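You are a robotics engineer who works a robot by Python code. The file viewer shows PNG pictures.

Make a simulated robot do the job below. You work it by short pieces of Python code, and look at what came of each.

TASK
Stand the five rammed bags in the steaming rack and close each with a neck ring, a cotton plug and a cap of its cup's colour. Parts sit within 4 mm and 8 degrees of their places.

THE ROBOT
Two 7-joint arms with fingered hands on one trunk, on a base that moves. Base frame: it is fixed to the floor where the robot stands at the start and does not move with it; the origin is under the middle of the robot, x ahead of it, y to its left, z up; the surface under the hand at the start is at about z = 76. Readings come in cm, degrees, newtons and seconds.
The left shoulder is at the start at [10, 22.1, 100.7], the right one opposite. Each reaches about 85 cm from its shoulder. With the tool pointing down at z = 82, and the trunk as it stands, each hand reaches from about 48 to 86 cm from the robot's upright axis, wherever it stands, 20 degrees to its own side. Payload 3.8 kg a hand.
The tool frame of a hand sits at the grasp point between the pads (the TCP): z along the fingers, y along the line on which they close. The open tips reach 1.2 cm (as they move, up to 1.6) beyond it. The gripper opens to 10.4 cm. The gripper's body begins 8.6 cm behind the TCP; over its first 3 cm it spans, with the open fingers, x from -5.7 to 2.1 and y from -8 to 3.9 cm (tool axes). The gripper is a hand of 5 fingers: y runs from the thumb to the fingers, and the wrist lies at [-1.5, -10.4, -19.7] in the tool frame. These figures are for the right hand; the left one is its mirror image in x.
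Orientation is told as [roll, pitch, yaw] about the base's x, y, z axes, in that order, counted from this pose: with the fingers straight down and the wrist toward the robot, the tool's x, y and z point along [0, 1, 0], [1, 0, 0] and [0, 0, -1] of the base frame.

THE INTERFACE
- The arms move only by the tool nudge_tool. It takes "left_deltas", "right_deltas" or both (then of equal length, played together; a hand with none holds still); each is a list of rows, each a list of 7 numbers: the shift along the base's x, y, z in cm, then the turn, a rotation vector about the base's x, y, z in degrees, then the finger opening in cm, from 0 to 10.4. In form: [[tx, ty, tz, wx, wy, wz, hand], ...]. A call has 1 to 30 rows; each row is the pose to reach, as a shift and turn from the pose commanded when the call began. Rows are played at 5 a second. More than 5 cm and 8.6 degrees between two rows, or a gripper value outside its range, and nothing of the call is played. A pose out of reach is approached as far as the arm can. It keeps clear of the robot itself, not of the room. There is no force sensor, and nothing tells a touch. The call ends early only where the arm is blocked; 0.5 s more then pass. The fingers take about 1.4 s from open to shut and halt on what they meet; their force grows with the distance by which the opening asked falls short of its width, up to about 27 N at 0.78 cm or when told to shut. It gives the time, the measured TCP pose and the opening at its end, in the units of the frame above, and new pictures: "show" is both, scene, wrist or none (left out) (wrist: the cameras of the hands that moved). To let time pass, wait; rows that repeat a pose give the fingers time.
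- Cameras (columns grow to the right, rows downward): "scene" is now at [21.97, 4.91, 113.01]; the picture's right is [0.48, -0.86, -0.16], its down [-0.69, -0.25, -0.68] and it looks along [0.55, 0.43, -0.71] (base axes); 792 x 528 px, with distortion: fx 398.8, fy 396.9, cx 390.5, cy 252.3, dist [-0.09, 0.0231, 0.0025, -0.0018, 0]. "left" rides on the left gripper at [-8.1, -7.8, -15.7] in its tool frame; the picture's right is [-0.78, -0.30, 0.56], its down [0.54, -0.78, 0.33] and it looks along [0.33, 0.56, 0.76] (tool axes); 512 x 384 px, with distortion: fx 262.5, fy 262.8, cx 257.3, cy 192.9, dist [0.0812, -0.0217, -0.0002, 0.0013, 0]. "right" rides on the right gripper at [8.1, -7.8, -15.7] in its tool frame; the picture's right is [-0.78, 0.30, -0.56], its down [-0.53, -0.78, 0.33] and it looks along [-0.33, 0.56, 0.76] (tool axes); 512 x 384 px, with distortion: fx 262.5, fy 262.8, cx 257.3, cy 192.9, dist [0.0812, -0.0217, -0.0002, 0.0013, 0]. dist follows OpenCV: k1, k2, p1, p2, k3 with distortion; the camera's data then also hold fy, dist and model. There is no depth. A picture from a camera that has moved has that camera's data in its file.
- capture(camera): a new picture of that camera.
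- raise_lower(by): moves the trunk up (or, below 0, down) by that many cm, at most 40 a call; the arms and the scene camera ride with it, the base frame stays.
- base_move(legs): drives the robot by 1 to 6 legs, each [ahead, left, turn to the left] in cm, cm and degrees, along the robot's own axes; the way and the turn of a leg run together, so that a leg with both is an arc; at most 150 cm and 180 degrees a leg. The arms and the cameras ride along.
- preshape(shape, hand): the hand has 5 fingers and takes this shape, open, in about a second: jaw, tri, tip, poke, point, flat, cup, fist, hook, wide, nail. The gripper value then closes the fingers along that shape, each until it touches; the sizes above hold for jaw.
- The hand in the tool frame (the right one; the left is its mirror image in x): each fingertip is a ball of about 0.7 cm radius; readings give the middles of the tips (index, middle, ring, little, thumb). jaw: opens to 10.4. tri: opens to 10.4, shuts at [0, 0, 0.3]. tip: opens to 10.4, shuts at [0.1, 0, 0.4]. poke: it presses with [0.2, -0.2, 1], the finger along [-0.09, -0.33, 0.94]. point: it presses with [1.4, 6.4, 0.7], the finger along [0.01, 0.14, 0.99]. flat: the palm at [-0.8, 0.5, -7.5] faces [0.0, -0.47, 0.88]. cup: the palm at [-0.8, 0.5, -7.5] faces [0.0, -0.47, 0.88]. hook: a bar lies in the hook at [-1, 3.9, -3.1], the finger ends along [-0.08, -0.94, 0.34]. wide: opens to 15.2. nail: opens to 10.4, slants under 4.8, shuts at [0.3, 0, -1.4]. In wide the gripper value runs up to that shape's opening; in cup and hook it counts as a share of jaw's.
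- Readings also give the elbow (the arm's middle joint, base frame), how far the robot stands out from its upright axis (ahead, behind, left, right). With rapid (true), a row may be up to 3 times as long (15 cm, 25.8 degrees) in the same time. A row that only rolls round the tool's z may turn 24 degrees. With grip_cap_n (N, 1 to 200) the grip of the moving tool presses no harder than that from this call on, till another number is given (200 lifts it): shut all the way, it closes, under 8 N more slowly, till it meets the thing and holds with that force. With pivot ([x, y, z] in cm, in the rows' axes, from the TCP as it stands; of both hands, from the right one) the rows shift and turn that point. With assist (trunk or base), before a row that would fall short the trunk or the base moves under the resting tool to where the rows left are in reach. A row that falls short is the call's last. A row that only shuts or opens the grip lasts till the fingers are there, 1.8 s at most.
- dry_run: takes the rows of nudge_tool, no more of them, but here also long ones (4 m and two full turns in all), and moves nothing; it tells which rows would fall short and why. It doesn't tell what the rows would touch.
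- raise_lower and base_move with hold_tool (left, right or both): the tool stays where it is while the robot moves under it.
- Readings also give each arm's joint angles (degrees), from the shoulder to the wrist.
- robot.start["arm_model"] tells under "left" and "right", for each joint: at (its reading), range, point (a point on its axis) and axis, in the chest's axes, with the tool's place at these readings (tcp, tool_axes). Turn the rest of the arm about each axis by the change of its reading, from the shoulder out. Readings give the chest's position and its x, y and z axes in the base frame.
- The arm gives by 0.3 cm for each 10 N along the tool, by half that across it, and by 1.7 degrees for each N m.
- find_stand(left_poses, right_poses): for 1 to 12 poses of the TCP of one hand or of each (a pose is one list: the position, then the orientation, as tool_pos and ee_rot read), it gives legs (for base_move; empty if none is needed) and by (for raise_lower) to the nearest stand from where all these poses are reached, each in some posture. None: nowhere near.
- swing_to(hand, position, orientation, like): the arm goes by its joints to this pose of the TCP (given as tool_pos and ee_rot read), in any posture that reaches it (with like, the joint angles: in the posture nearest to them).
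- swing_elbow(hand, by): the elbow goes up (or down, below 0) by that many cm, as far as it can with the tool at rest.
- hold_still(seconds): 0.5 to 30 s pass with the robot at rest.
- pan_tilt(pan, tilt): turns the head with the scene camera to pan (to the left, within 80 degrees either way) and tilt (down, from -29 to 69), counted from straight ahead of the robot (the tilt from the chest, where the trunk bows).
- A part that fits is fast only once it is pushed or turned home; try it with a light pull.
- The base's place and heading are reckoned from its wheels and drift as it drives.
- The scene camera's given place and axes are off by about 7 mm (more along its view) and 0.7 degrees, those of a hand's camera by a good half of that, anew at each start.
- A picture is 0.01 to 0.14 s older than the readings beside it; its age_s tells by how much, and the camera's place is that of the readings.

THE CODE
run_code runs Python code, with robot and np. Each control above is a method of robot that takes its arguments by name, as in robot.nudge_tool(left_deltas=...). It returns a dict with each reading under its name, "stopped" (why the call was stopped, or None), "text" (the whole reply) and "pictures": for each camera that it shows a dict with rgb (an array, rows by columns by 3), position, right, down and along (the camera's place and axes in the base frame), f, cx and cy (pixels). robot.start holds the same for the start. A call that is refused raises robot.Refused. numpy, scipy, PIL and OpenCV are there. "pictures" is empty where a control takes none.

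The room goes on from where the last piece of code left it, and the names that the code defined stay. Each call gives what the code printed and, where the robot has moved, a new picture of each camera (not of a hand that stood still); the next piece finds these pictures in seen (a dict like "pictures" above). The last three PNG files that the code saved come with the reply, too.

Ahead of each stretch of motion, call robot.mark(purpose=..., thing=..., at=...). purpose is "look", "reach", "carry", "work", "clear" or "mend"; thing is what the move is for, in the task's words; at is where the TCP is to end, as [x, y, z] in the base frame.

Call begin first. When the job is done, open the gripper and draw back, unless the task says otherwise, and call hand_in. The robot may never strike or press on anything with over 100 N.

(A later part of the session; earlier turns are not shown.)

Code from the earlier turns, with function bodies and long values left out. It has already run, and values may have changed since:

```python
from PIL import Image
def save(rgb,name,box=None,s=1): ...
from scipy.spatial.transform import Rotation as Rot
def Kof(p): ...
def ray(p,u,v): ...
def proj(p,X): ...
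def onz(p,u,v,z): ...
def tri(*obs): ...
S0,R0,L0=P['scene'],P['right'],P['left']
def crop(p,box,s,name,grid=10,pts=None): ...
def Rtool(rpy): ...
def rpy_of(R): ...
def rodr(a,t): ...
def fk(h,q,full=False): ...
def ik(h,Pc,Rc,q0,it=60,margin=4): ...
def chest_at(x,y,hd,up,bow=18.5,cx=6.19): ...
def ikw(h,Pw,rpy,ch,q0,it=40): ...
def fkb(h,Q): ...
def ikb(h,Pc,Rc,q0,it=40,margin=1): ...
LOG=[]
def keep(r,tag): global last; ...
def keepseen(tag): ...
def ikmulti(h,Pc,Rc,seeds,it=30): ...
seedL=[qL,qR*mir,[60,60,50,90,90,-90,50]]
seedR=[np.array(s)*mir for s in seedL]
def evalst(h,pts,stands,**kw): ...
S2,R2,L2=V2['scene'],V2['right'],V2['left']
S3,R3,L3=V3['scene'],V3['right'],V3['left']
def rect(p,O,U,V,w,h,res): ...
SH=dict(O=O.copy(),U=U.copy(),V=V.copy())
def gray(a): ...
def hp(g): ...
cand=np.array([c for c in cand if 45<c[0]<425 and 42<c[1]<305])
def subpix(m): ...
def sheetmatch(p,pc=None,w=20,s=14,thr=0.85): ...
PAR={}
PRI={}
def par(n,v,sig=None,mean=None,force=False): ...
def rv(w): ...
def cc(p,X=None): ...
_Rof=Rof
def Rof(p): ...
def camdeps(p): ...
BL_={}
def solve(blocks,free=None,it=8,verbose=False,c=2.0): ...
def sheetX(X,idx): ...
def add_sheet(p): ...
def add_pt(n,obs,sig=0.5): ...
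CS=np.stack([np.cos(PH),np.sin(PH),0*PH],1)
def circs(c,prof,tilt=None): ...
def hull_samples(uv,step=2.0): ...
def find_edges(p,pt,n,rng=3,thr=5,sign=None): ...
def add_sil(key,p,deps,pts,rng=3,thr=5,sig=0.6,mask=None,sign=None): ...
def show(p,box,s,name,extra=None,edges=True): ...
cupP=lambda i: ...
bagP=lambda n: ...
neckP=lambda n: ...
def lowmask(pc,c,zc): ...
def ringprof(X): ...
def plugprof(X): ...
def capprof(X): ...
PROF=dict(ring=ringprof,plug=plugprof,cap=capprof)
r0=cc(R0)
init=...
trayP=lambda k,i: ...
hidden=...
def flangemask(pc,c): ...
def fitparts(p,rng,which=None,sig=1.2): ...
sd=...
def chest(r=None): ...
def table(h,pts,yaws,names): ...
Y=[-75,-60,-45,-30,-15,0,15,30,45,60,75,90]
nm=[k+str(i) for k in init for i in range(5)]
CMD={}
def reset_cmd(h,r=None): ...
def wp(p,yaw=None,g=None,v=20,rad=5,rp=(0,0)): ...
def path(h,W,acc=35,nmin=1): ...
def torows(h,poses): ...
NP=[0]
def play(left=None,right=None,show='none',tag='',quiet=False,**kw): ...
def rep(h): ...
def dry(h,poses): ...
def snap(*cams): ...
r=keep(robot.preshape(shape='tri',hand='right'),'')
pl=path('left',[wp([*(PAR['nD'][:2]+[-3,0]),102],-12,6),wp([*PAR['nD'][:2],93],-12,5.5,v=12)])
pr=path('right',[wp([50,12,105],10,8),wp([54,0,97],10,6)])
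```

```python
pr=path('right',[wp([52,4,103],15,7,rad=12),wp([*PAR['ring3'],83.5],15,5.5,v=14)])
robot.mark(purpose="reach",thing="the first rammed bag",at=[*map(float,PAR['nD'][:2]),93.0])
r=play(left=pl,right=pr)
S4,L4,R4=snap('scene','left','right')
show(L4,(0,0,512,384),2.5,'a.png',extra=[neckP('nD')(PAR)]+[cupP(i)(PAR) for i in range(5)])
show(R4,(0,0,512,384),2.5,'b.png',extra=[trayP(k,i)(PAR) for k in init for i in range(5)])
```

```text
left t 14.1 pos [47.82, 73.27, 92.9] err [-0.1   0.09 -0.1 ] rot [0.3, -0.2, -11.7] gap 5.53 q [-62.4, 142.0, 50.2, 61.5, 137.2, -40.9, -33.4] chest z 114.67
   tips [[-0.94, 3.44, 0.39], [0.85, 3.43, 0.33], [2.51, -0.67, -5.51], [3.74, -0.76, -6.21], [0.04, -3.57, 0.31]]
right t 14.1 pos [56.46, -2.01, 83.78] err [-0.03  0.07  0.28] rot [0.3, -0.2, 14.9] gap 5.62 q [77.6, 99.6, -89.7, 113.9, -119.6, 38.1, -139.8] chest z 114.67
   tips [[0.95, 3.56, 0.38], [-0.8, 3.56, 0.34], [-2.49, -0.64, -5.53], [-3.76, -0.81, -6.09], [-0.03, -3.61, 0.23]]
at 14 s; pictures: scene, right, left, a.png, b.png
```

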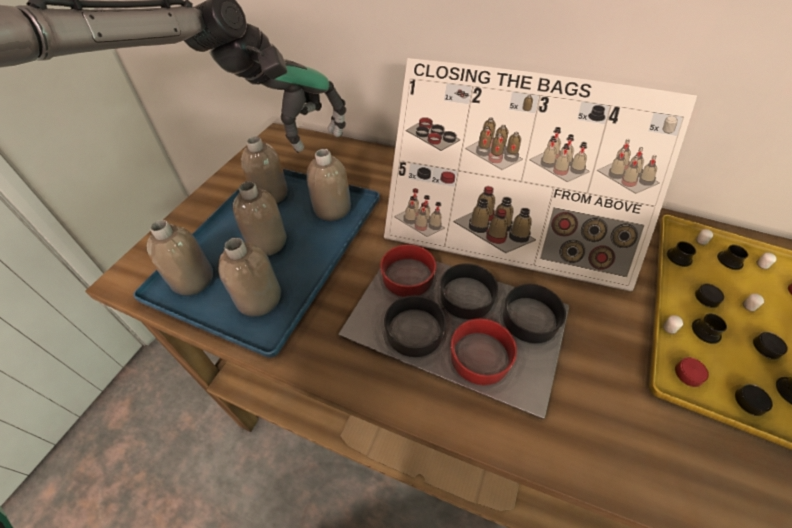

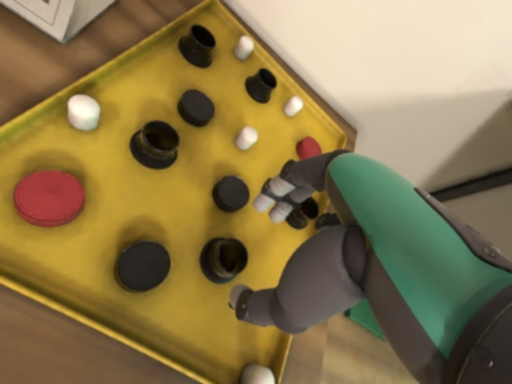

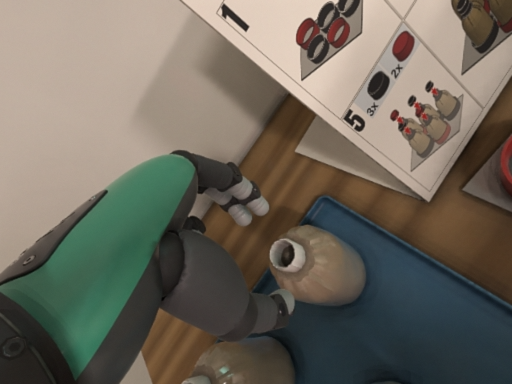

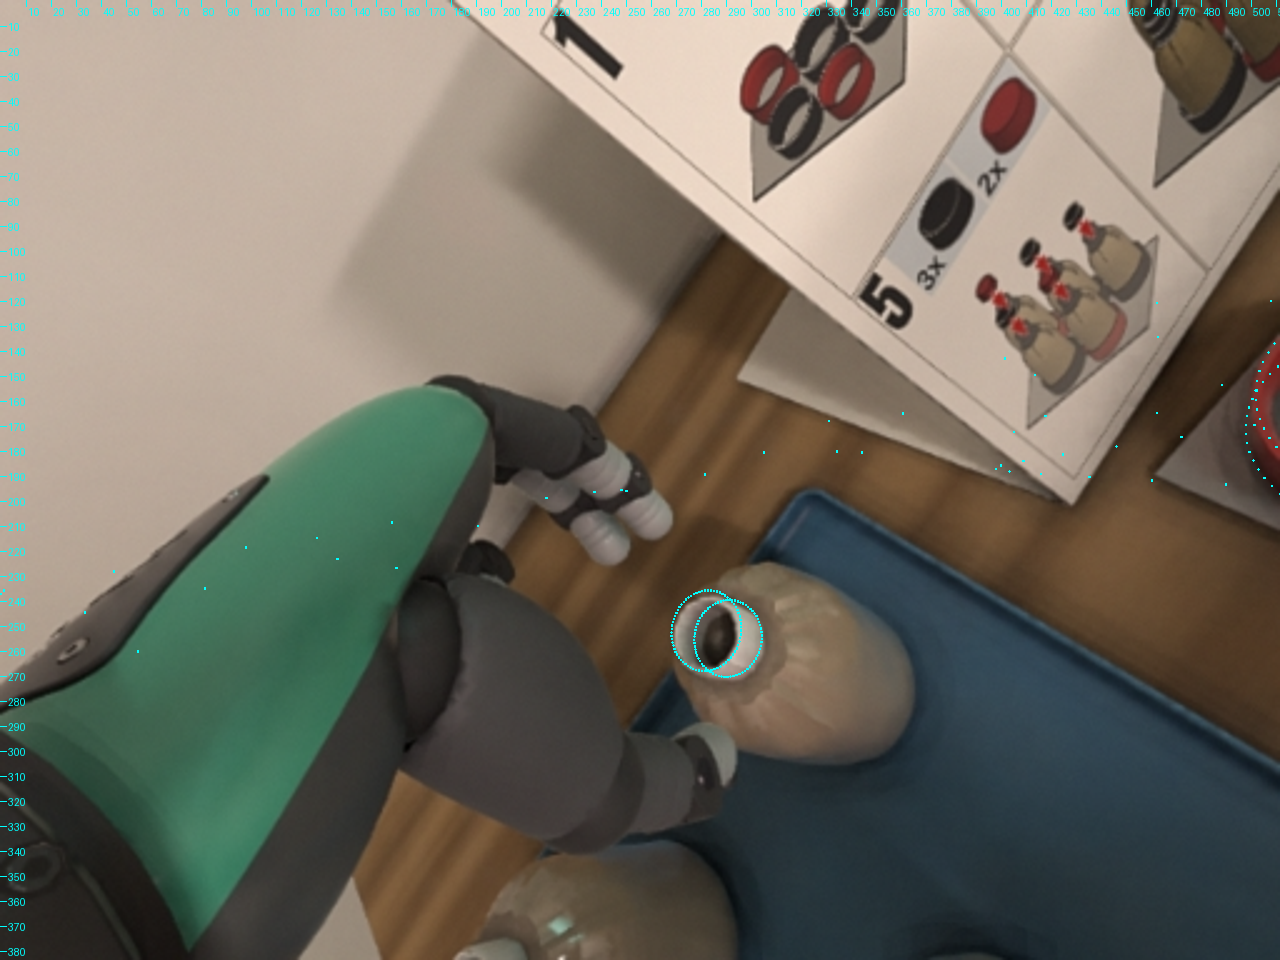

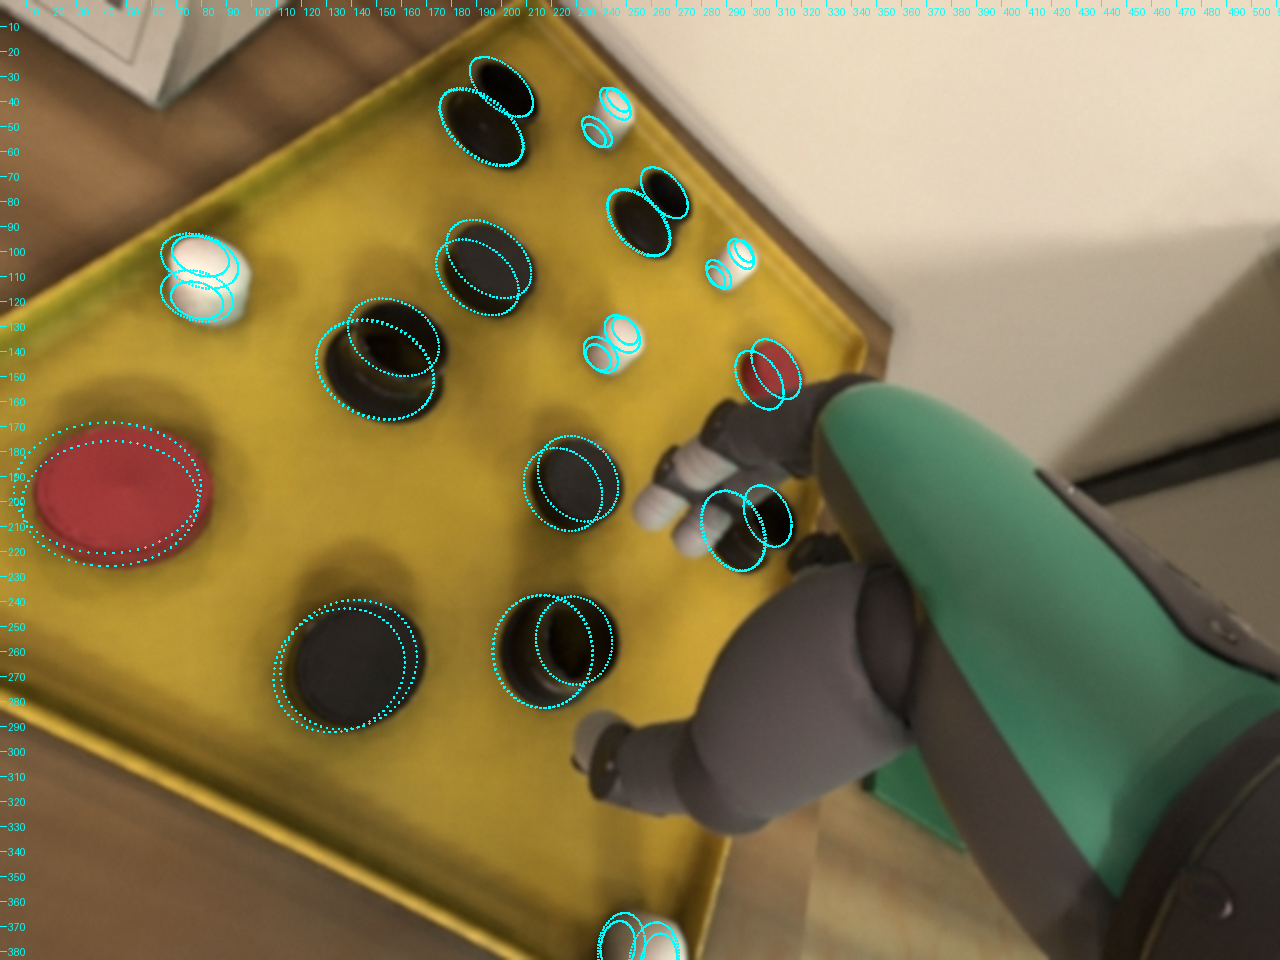

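```python
def toolpose(p,X=None):
    # tool pose belonging to a hand picture, from the nominal mount
    h=p['cam'];rd=p['rd'];return np.array(rd[h+'_tool_pos']),Rtool(rd[h+'_ee_rot'])
for p in(L3,L4,R3,R4,L0,R0):
    t,R=toolpose(p);print(p['name'],R.T@(p['position']-t),np.round((_Rof(p)@R).ravel(),4).tolist())
def sph(c,r,n=300):
    i=np.arange(n)+.5;z=1-2*i/n;a=i*2.39996;return np.array(c)+r*np.c_[np.sqrt(1-z*z)*np.cos(a),np.sqrt(1-z*z)*np.sin(a),z]
def ballring(pc,c,r):
    d=c-pc['position'];d/=np.linalg.norm(d);a=np.cross(d,[0,0,1.]);a/=np.linalg.norm(a);b=np.cross(d,a);return c+r*(np.outer(CS[:,0],a)+np.outer(CS[:,1],b))
def tipsW(p,h):
    rd=p['rd'];return np.array(rd[h+'_tool_pos'])+np.array(rd[h+'_fingertips'])@Rtool(rd[h+'_ee_rot']).T
def tiprings(p,h): return [ballring(cc(p),c,0.7)[::2] for c in tipsW(p,h)[[0,1,4]]]
a=show(L4,(200,160,320,340),6,None,extra=tiprings(L4,'left'));b=show(R4,(200,160,320,340),6,None,extra=tiprings(R4,'right'))
Image.fromarray(np.hstack([a,b])).save('a.png')
show(S4,(260,70,370,180),10,'b.png',extra=tiprings(S4,'left'))
```

```text
L3 [ -7.93  -7.7  -15.57] [-0.7761, -0.2965, 0.5565, 0.5345, -0.7776, 0.3311, 0.3346, 0.5545, 0.762]
L102 [ -8.12  -7.87 -15.77] [-0.776, -0.2966, 0.5567, 0.5347, -0.7775, 0.331, 0.3346, 0.5545, 0.762]
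R3 [  8.14  -8.01 -15.77] [-0.7778, 0.2924, -0.5563, -0.532, -0.7775, 0.3353, -0.3345, 0.5568, 0.7603]
R103 [  8.18  -7.88 -15.63] [-0.774, 0.2946, -0.5605, -0.5355, -0.7768, 0.3313, -0.3378, 0.5565, 0.759]
L0 [ -7.94  -7.79 -15.63] [-0.7782, -0.2958, 0.554, 0.5332, -0.7773, 0.3339, 0.3319, 0.5552, 0.7626]
R0 [  8.2   -8.   -15.68] [-0.775, 0.2952, -0.5587, -0.5357, -0.7759, 0.3331, -0.3352, 0.5575, 0.7595]
at 14 s; pictures: a.png, b.png
```

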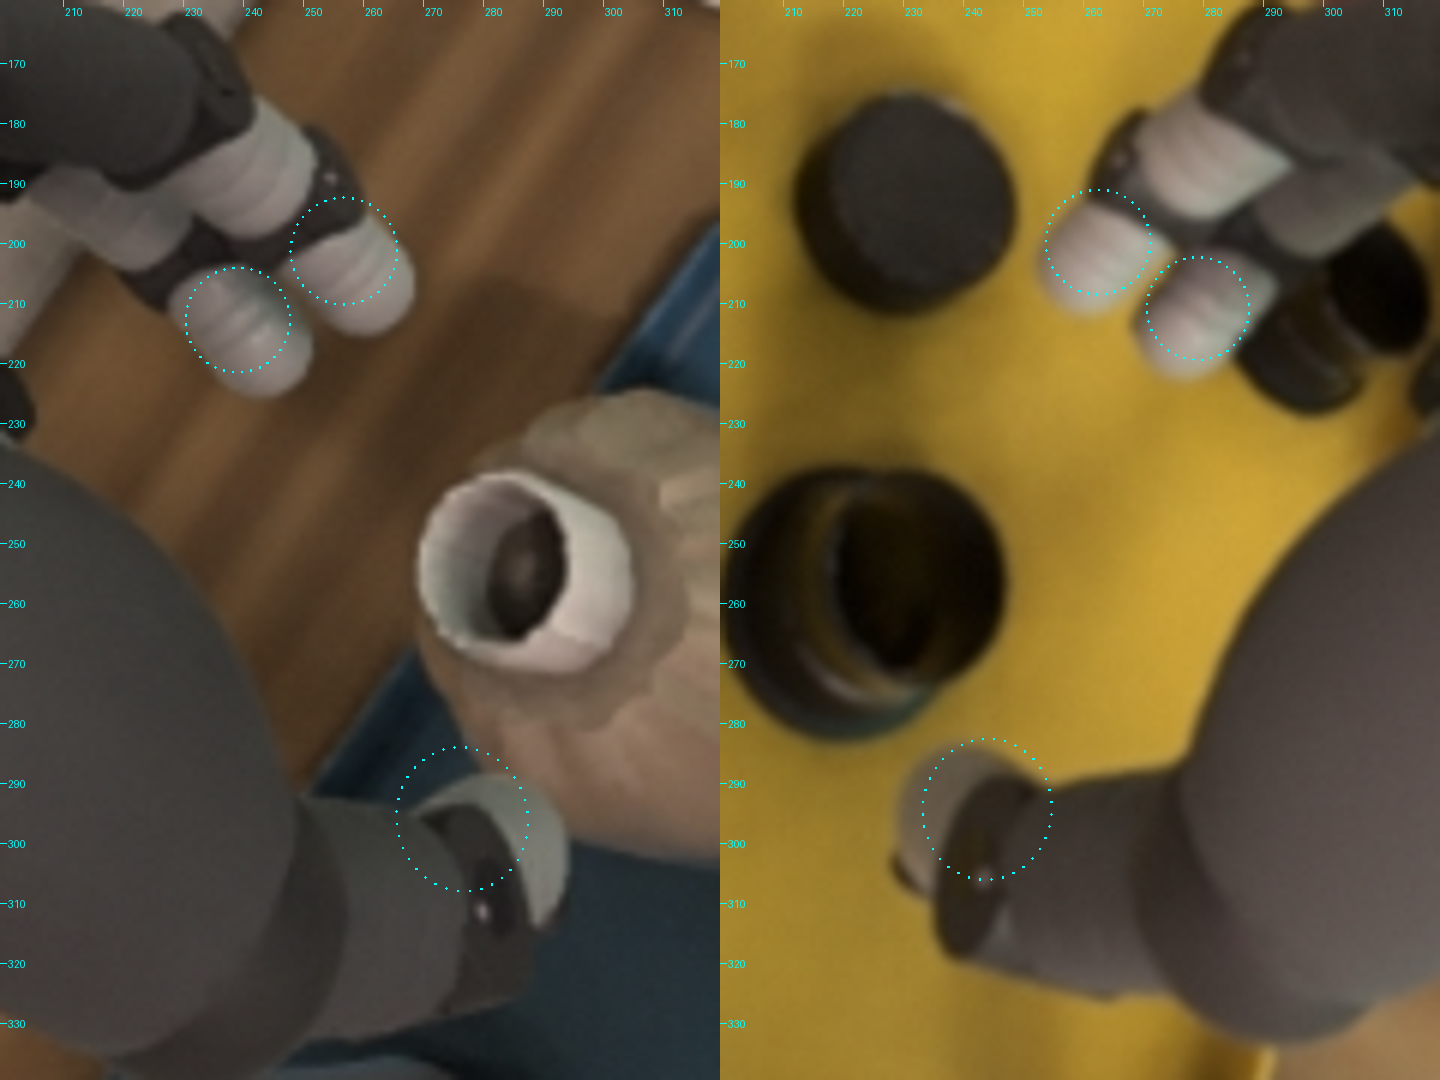

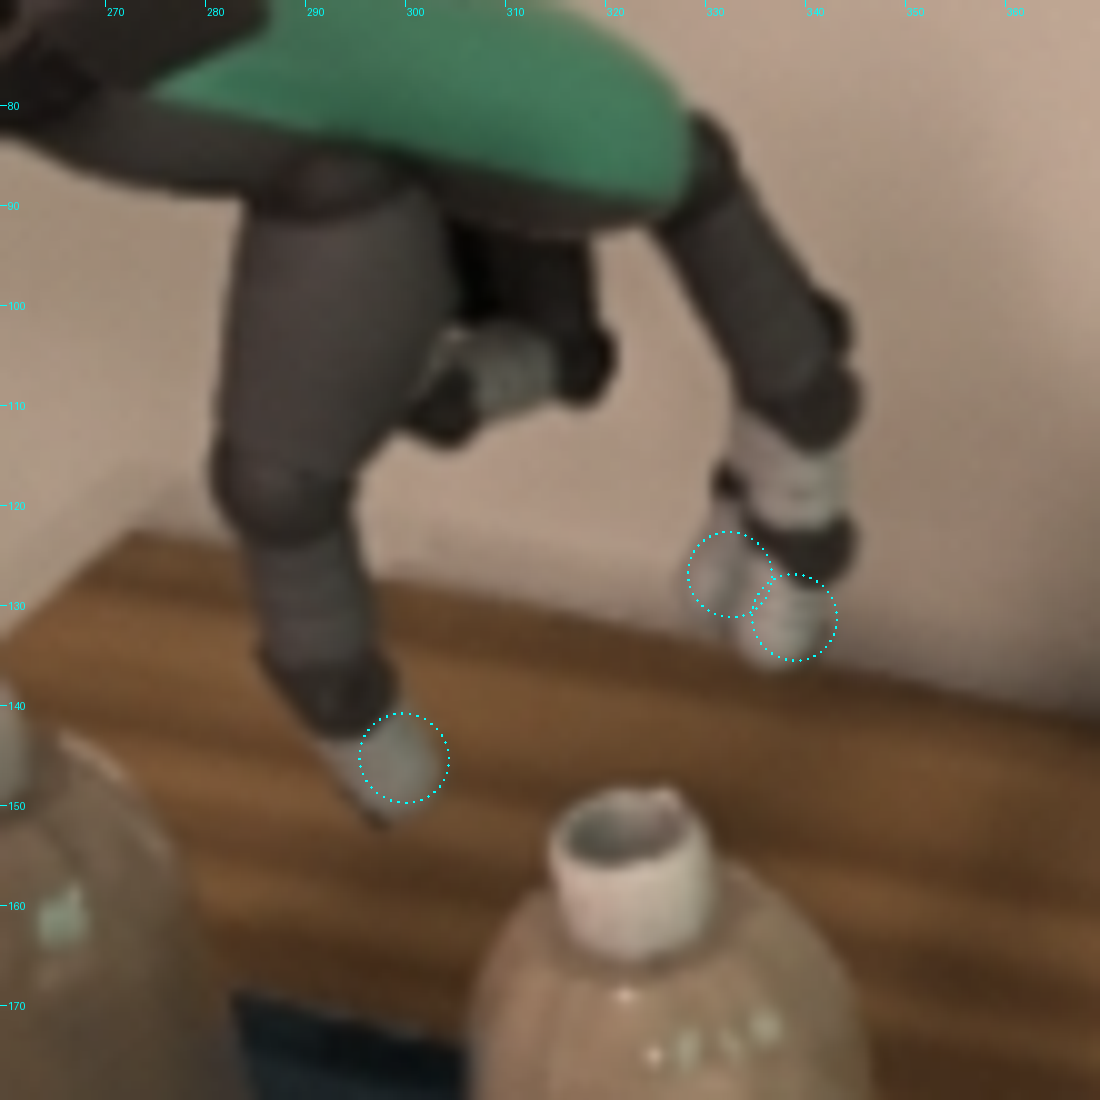

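```python
MT={'right':np.array([8.1,-7.84,-15.67])};MT['left']=MT['right']*[-1,1,1]
_r=np.array([[-0.7761,0.2953,-0.5571],[-0.5343,-0.7771,0.3326],[-0.3348,0.5558,0.7609]]);u_,_,v_=np.linalg.svd(_r);MR={'right':u_@v_}
MR['left']=np.diag([-1,1,1])@MR['right']@np.diag([-1,1,1])
def toolpose(p):
    h=p['cam'];R=_Rof(p).T@MR[h];return p['position']-R@MT[h],R
def addsheet(p,s=8):
    s_=PAR['sheet']
    # rectify with the adjusted sheet, so that matches fall near the reference
    pc=cc(p);idx=np.arange(len(cand));X=sheetX(PAR,idx);A=np.c_[np.ones(len(cand)),cand*0.1];co=np.linalg.lstsq(A,X,rcond=None)[0]
    SH.update(O=co[0],U=co[1],V=co[2]);p['sm']=sheetmatch(p,pc,s=s);add_sheet(p);return len(p['sm'])
def fitbag(p,n,rngs=(2.5,1.5),body=True):
    for rng in rngs:
        if body: add_sil('bag'+n,p,['n'+n,'bagR','bagH','neckS'],bagP('n'+n),rng,thr=6,sig=2,mask=lowmask(cc(p),PAR['n'+n],-4))
        add_sil('neck'+n,p,['n'+n,'neckS'],neckP('n'+n),rng,thr=6,sig=1.0,sign=[-.3,-.6,-.75])
print([addsheet(p) for p in(S4,L4,L3,R2,R0)])
for rng in(5,3,1.5):
    fitparts(R4,rng,which=[n for n in nm if n not in('ring4','cap0','plug4')],sig=1.5)
    fitbag(L4,'D',(min(rng,3),))
    for n in 'ABCD': fitbag(S4,n,(1.5,))
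    for i in range(5): add_sil('cup%d'%i,S4,['cup%d'%i,'cupS'],cupP(i),1.5,thr=7,sig=1.5)
    sd=solve(list(BL_.values()),verbose=True,it=2)
for n in sd:
    if n[:2]=='e_' or n[:2]=='m_' or n[0]=='n' or n[:3]=='cup' or n in('ring3','trayZ','ringS','plugS','capS'): print(n,PAR[n],sd[n])
for p in(L4,R4):
    t,R=toolpose(p);print(t,rpy_of(R),CMD[p['cam']]['p'])
show(L4,(240,200,400,330),7,'a.png');show(R4,(0,0,330,300),4,'b.png')
```

```text
[50, 7, 2, 4, 0]
n 8752 median|r| 0.17634394833608624 step 0.056022847973952
n 8779 median|r| 0.1730557331509696 step 0.10073878984234189
n 8764 median|r| 0.1730168343574216 step 0.12807294250721393
m_scene [ 0.43 -0.45 -0.59 -0.12  0.03  0.01] [0.07 0.13 0.12 0.07 0.08 0.07]
e_S0 [ 0.01 -0.02 -0.    0.01 -0.04  0.01] [0.03 0.03 0.03 0.05 0.05 0.04]
m_left [-0.28 -0.11  0.4  -0.53 -0.44  0.32] [0.12 0.11 0.13 0.08 0.08 0.08]
e_L0 [-0.02  0.01  0.    0.02  0.01 -0.05] [0.03 0.03 0.03 0.05 0.05 0.05]
e_S1 [ 0.01  0.02 -0.    0.01  0.01 -0.02] [0.03 0.03 0.03 0.05 0.05 0.05]
e_S2 [-0.02 -0.01  0.01 -0.01  0.03  0.01] [0.03 0.04 0.03 0.05 0.05 0.04]
m_right [-0.39 -0.39 -0.08 -0.06  0.15  0.09] [0.12 0.1  0.12 0.07 0.09 0.09]
e_R2 [-0.01 -0.02  0.03  0.04 -0.06 -0.03] [0.04 0.04 0.03 0.06 0.06 0.06]
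e_L2 [ 0.01  0.02 -0.03  0.01  0.02  0.06] [0.04 0.03 0.03 0.05 0.05 0.05]
e_S3 [-0.01 -0.01 -0.   -0.01  0.    0.  ] [0.03 0.03 0.03 0.04 0.05 0.04]
e_R3 [ 0.01 -0.01  0.02 -0.01 -0.04  0.06] [0.04 0.04 0.03 0.06 0.06 0.06]
e_L3 [-0.01 -0.01  0.02 -0.03 -0.05  0.08] [0.04 0.04 0.04 0.06 0.06 0.06]
nA [25.56 68.7  89.32] [0.11 0.09 0.16]
nB [21.5  81.08 89.31] [0.12 0.11 0.17]
nC [34.79 77.11 89.34] [0.13 0.1  0.16]
nD [48.09 73.4  89.29] [0.12 0.1  0.16]
nE [44.3  86.88 89.23] [0.16 0.12 0.18]
cup0 [43.05 52.21] [0.11 0.09]
cupS [76.49 79.46  4.22] [0.15 0.15 0.01]
cup1 [44.85 42.39] [0.1  0.08]
cup2 [46.85 32.56] [0.1  0.08]
cup3 [35.07 45.57] [0.1  0.08]
cup4 [37.08 35.79] [0.09 0.08]
neckS [1.28 1.55] [0.01 0.03]
ringS [2.07 0.04 1.51 2.41] [0.01 0.08 0.03 0.04]
trayZ [76.2] [0.15]
ring3 [56.8  -2.18] [0.11 0.1 ]
plugS [0.94 2.44] [0.01 0.03]
capS [1.86 1.32] [0.01 0.03]
e_R0 [ 0.02  0.01 -0.02 -0.03  0.03 -0.01] [0.03 0.04 0.04 0.06 0.06 0.06]
e_S101 [-0.    0.01  0.   -0.    0.   -0.  ] [0.03 0.03 0.03 0.05 0.05 0.04]
e_L102 [ 0.03 -0.02  0.01 -0.05 -0.03 -0.06] [0.04 0.04 0.03 0.07 0.07 0.06]
e_R103 [-0.01  0.04 -0.02 -0.01  0.08 -0.01] [0.04 0.04 0.03 0.06 0.06 0.06]
[47.76 73.26 92.99] [  0.31  -0.09 -11.72] [47.92 73.18 93.  ]
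[56.43 -1.99 83.78] [ 0.08 -0.26 14.89] [56.49 -2.08 83.5 ]
at 14 s; pictures: a.png, b.png
```

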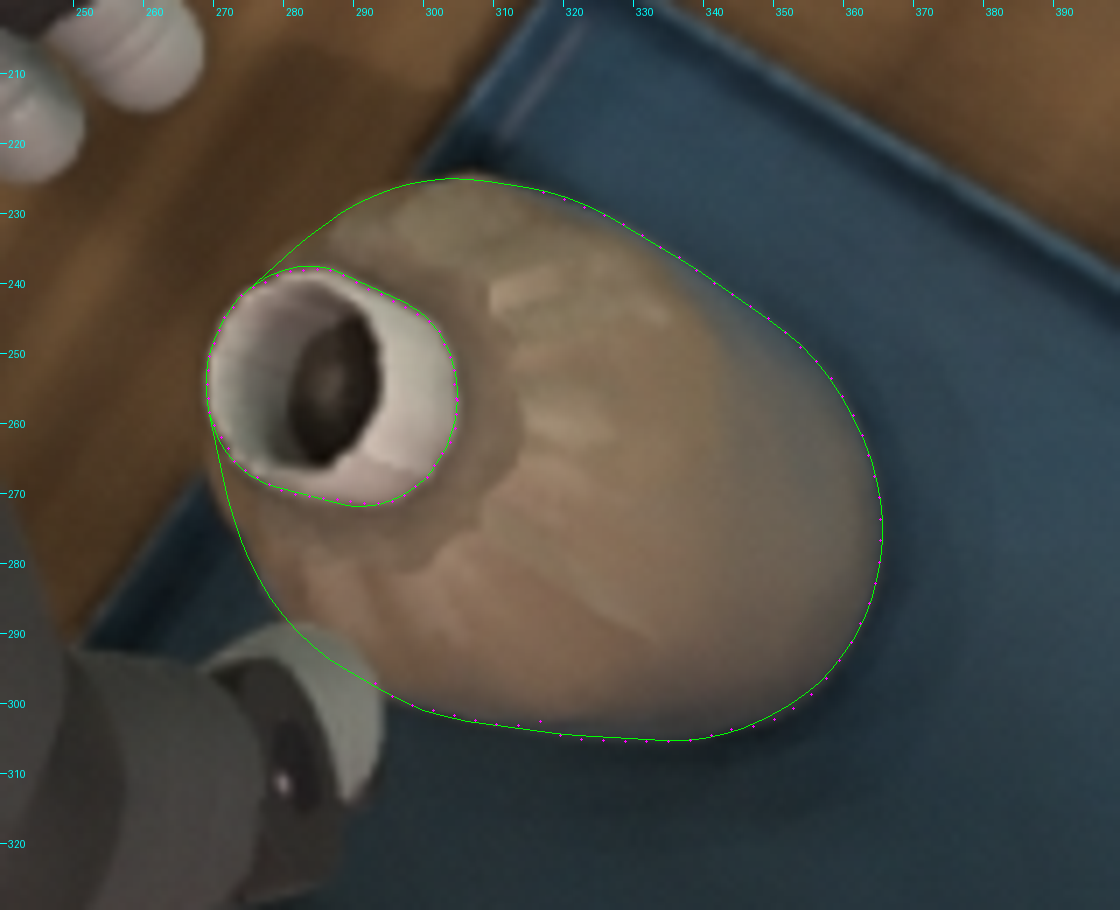

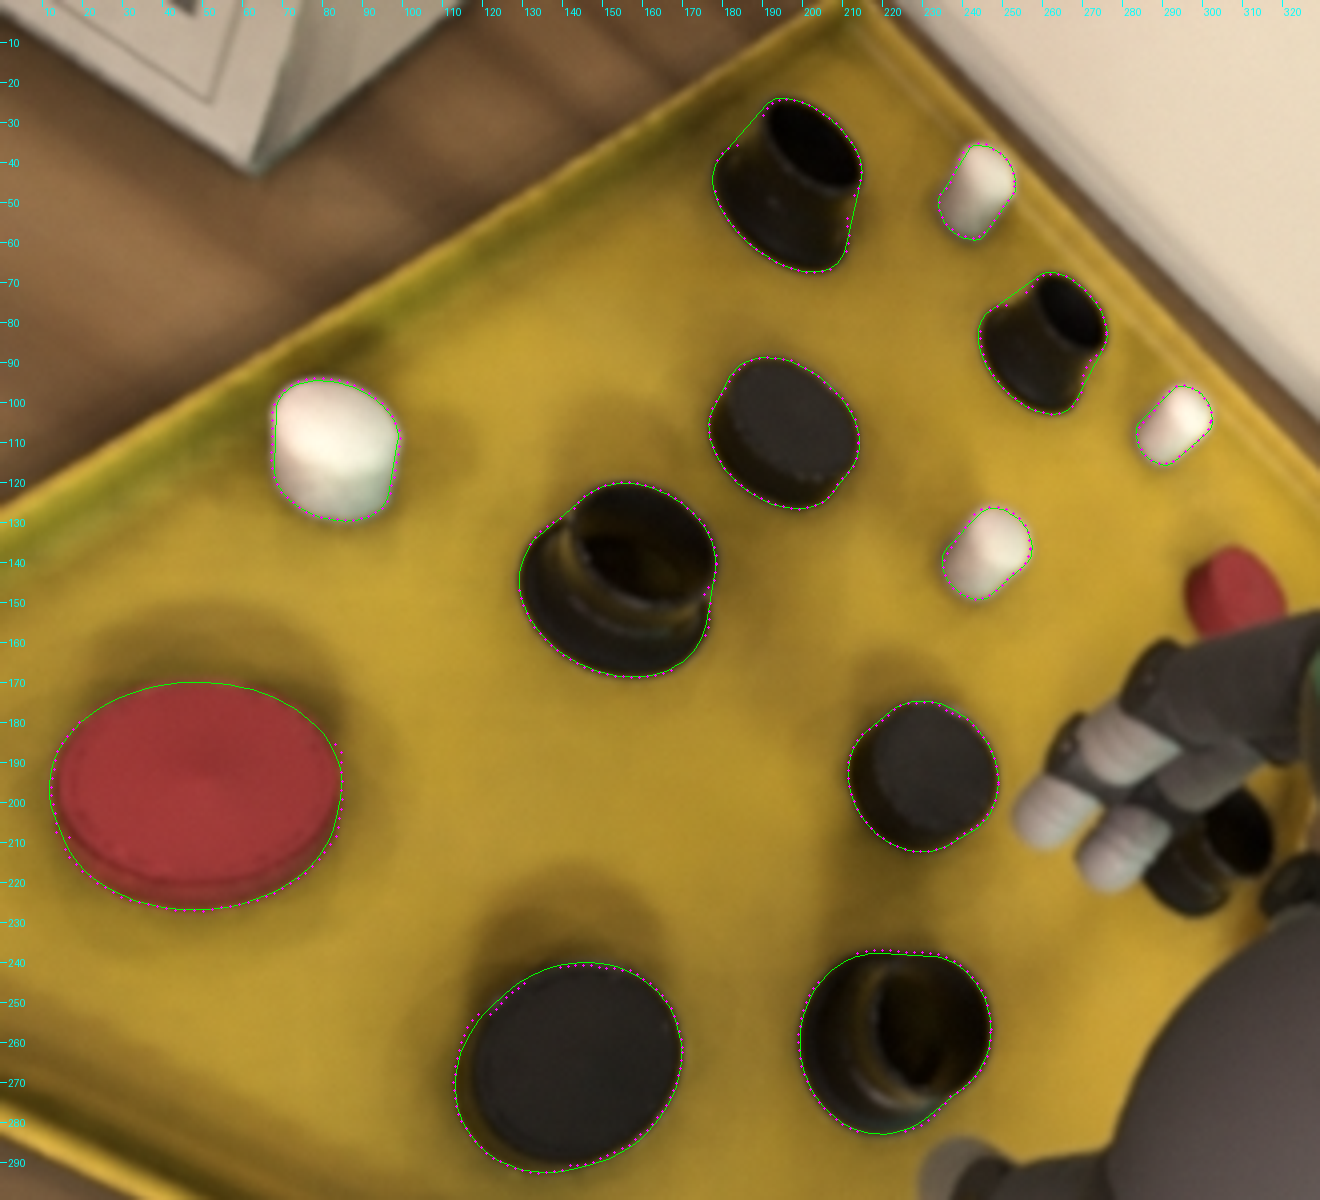

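```python
def rebase(p):
    t,R=toolpose(p);h=p['cam'];CMD[h]['p']=t;CMD[h]['R']=R
def ydir(yaw): return np.array([np.cos(np.radians(yaw)),np.sin(np.radians(yaw)),0])
def hold(h,g,n=1): c=CMD[h];return [(c['p'].copy(),c['R'],g)]*n
def setg(poses,g,n=1): return poses+[(poses[-1][0],poses[-1][1],g)]*n
rebase(L4);rebase(R4)
tg=np.r_[PAR['nD'][:2],PAR['nD'][2]-0.24]-0.1*ydir(-12)
robot.mark(purpose="reach",thing="the first rammed bag",at=tg.tolist())
play(left=path('left',[wp(tg+[0,0,1.5],-12,4.2,v=8,rad=1),wp(tg,-12,4.0,v=6)]))
play(left=hold('left',0),grip_cap_n=15)
S5,L5=snap('scene','left')
print(toolpose(L5)[0],rpy_of(toolpose(L5)[1]))
show(L5,(200,170,400,330),6,'a.png',extra=[neckP('nD')(PAR),bagP('nD')(PAR)[:216]]);show(S5,(270,100,380,230),8,'b.png',extra=[neckP('nD')(PAR)[::2],bagP('nD')(PAR)[:216:2]])
```

```text
left t 15.4 pos [47.93, 73.46, 89.1] err [-0.06  0.04  0.05] rot [-0.1, 0.3, -12.2] gap 3.98 q [-66.5, 144.9, 47.1, 57.6, 144.4, -38.1, -39.7] chest z 114.77
   tips [[-0.88, 2.58, 0.41], [0.92, 2.7, 0.27], [2.51, -0.67, -5.51], [3.68, -0.81, -6.17], [-0.04, -2.75, 0.36]]
left t 17.1 pos [47.95, 73.45, 89.08] err [-0.04  0.03  0.03] rot [-0.1, 0.3, -12.2] gap 2.14 q [-66.5, 144.9, 47.1, 57.7, 144.4, -38.1, -39.6] chest z 114.77
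   tips [[-0.8, 1.82, 0.39], [0.88, 1.66, 0.29], [2.54, -0.72, -6.04], [3.67, -0.91, -6.66], [-0.02, -1.56, 0.18]]
[48.16 73.36 88.88] [ -0.05   0.28 -12.24]
at 17 s; pictures: scene, left, a.png, b.png
```

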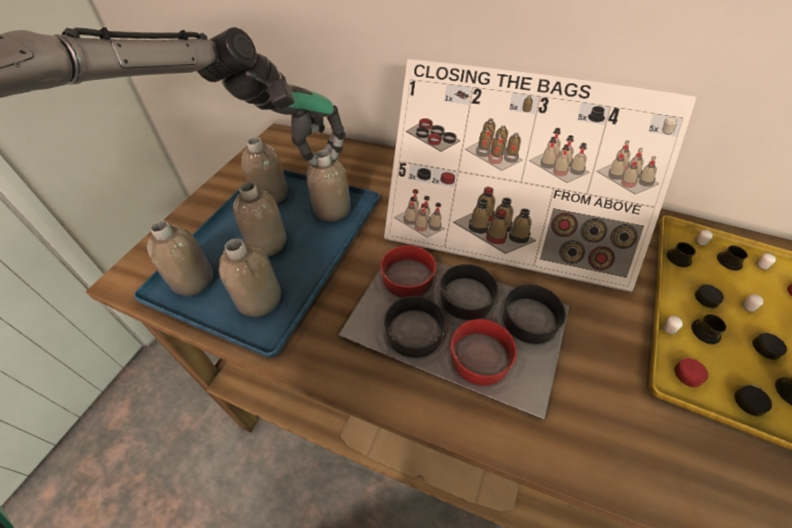

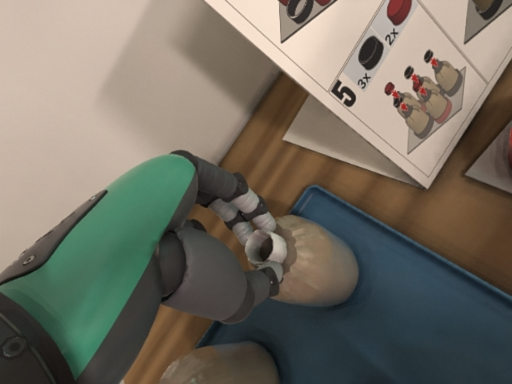

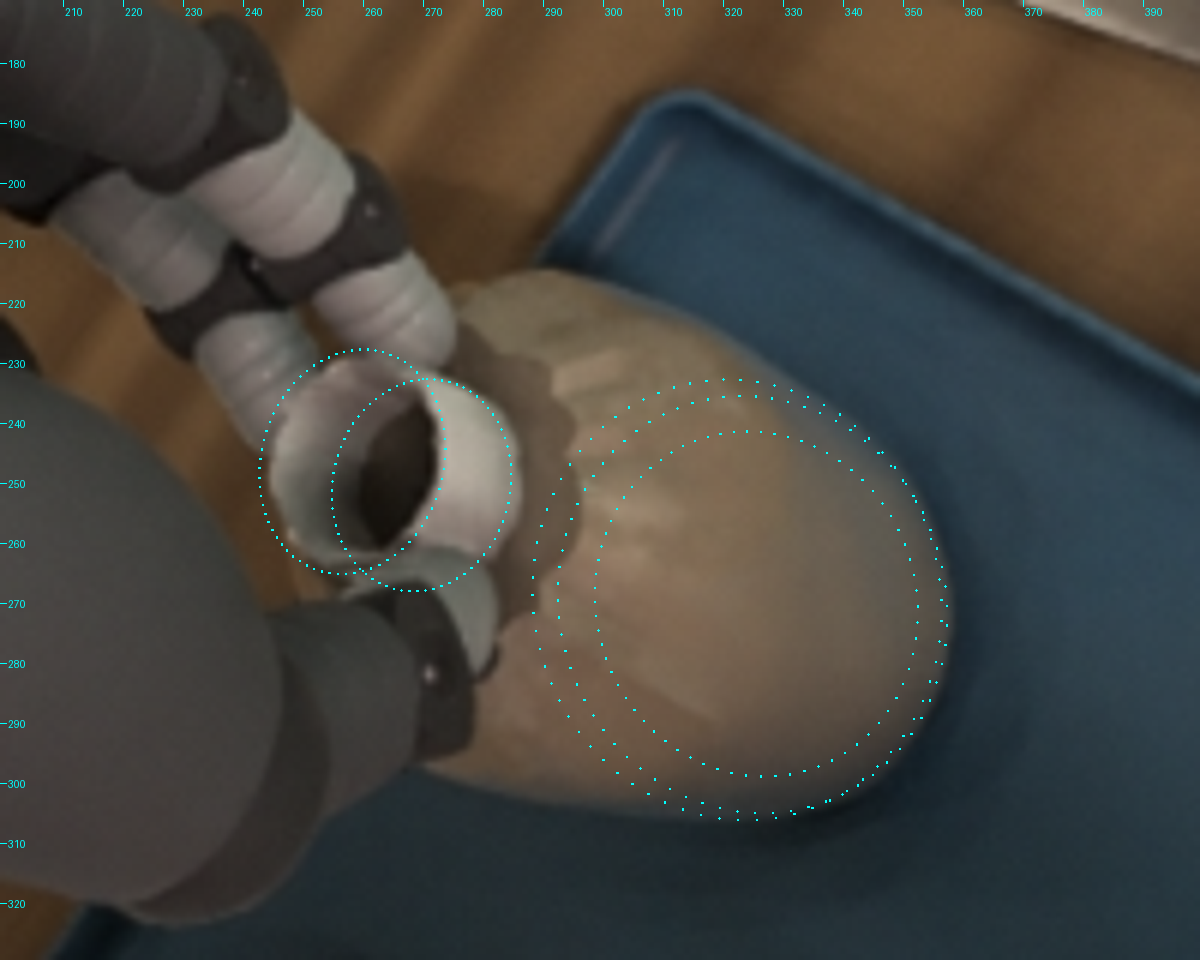

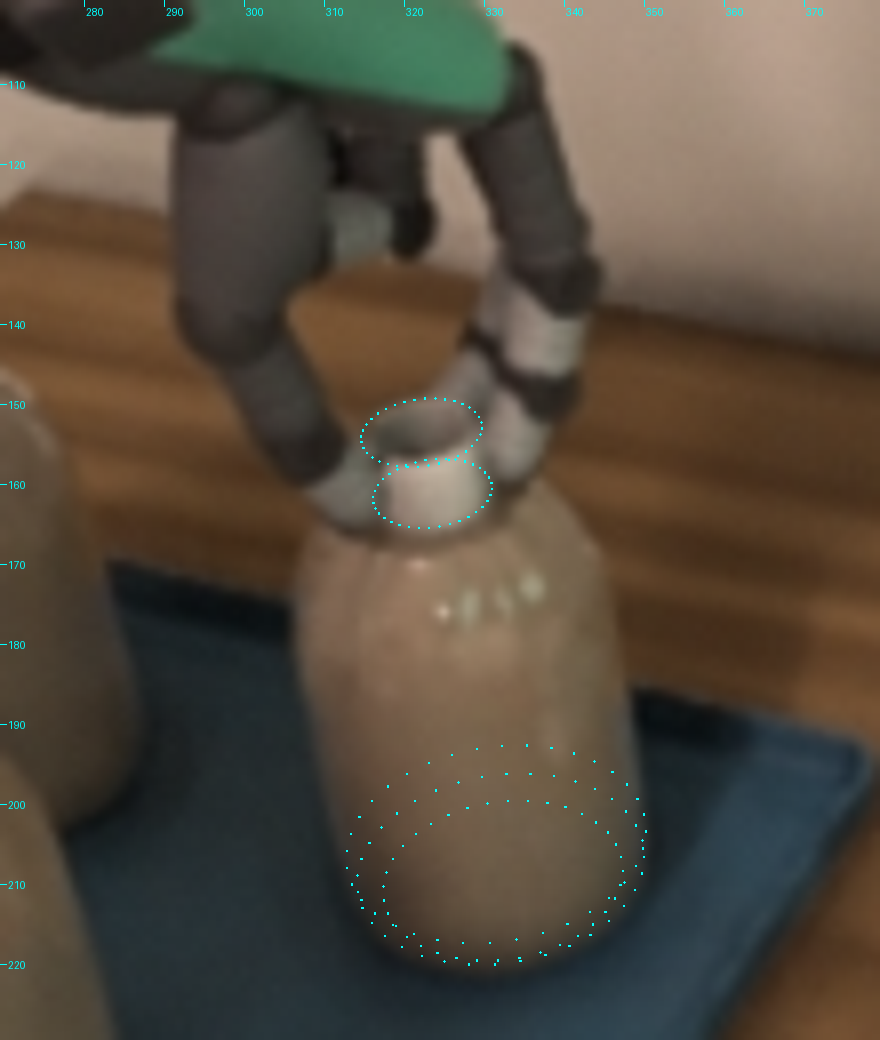

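```python
def camdeps(p):
    par('e_'+p['name'],np.zeros(6),[.06]*3+[.1]*3)
    return ['m_'+p['cam'],'e_'+p['name'],'drift%d'%p['stand']]
for n in list(PRI):
    if n[:2]=='e_': PRI[n]=(np.zeros(6),np.array([.06]*3+[.1]*3))
ZG=CMD['left']['p'][2];p0=CMD['left']['p'].copy()
tg=np.r_[PAR['cup2'],ZG+4.2]-0.1*ydir(-15)
robot.mark(purpose="carry",thing="the first rammed bag, to the far right cup of the steaming rack",at=[tg[0],tg[1],float(ZG)])
pl=path('left',[wp(p0+[0,0,5],v=10,rad=2.5),wp([41.5,57,ZG+5.5],-13,v=16,rad=9),wp(tg+[0,0,1.3],-15,v=16,rad=1.5),wp(tg,-15,v=8)],acc=25)
dry('left',pl);play(left=pl)
S6,L6=snap('scene','left')
```

```text
left hand would fall short: row 15, 16, 17, 18, 19, 20 (row 15: joint 1, 2 at its end (1 is at the shoulder); short by 3.1 cm and 0.0 degrees; another posture of the arm reaches the last pose; with assist the robot looks for a place from which the rows are in reach)
left fingertips at the last pose, as now bent (base frame): [[48.3, 31.2, 92.9], [48.7, 33.0, 93.0], [46.8, 35.2, 99.3], [47.0, 36.3, 99.9], [45.3, 33.0, 93.1]]
left t 20.7 pos [44.54, 42.77, 94.56] err [-2.21 10.18  1.31] rot [-0.2, 0.0, -14.3] gap 0.0 q [-66.3, 146.7, 72.2, 104.2, 77.4, -47.0, 39.8] chest z 115.01
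   tips [[-0.92, 0.6, 0.41], [0.83, 0.52, 0.4], [2.48, -0.69, -5.47], [3.57, -0.79, -6.22], [0.04, -0.61, 0.35]]
at 21 s; pictures: scene, left
```

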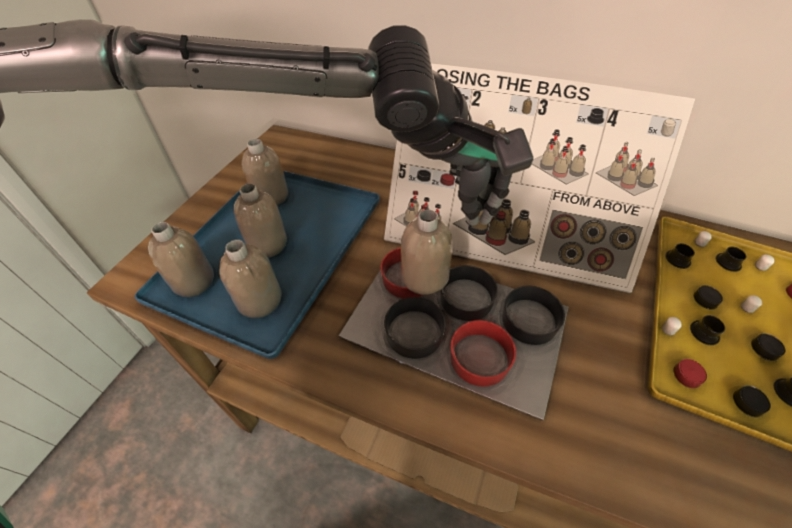

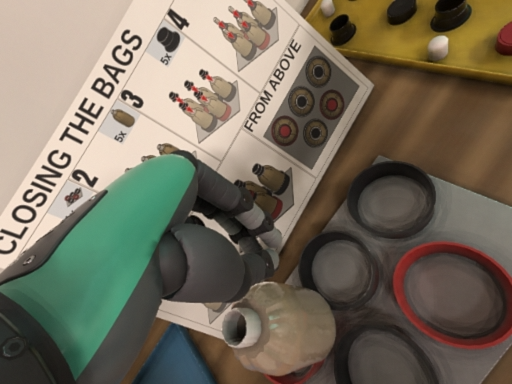

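```python
print(last['text'])
print([addsheet(p) for p in(S6,L6)])
print(tri((cc(S6),427.5,215.5),(cc(L6),235,328)))
crop(S6,(360,170,560,370),6,'a.png');show(L6,(200,230,400,384),6,'b.png',extra=[cupP(i)(PAR) for i in (0,1,3)])
```

```text
time: 20.7
left_tool_pos: [44.54, 42.77, 94.56]
left_ee_rot: [-0.2, 0.0, -14.3]
left_finger_gap: 0.0
left_shape: tri
left_fingertips: [[-0.92, 0.6, 0.41], [0.83, 0.52, 0.4], [2.48, -0.69, -5.47], [3.57, -0.79, -6.22], [0.04, -0.61, 0.35]]
left_joint angles: [-66.3, 146.7, 72.2, 104.2, 77.4, -47.0, 39.8]
left_elbow: [9.17, 66.56, 120.51]
left hand out of reach, approached as far as the arm can: row 15 (row 15: joint 1, 2 at its end (1 is at the shoulder); short by 3.2 cm and 0.0 degrees)
right_tool_pos: [56.47, -2.03, 83.74]
right_ee_rot: [0.3, -0.2, 14.9]
right_finger_gap: 5.62
right_shape: tri
right_fingertips: [[0.95, 3.56, 0.38], [-0.8, 3.56, 0.34], [-2.49, -0.64, -5.53], [-3.76, -0.81, -6.09], [-0.03, -3.61, 0.23]]
right_joint angles: [82.6, 99.3, -94.8, 113.6, -120.2, 38.4, -140.1]
right_elbow: [21.18, -23.75, 114.79]
left joints allow a turn about the tool's z of: [20.0, 0.0]
trunk travel left (down, up): [-22.3, 23.4]
robot x, y, heading: [-3.23, 21.54, 24.7]
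stands out: [58.1, 36.6, 42.8, 57.2]
chest position: [-2.28, 22.05, 115.01]
chest axes: [[0.8986, 0.4146, -0.144], [-0.4189, 0.908, 0.0002], [0.1309, 0.0601, 0.9896]]
head pan, tilt: [11.9, 40.1]
[34, 24]
(array([42.4 , 48.64, 92.52]), [0.07, 0.07])
at 21 s; pictures: a.png, b.png
```

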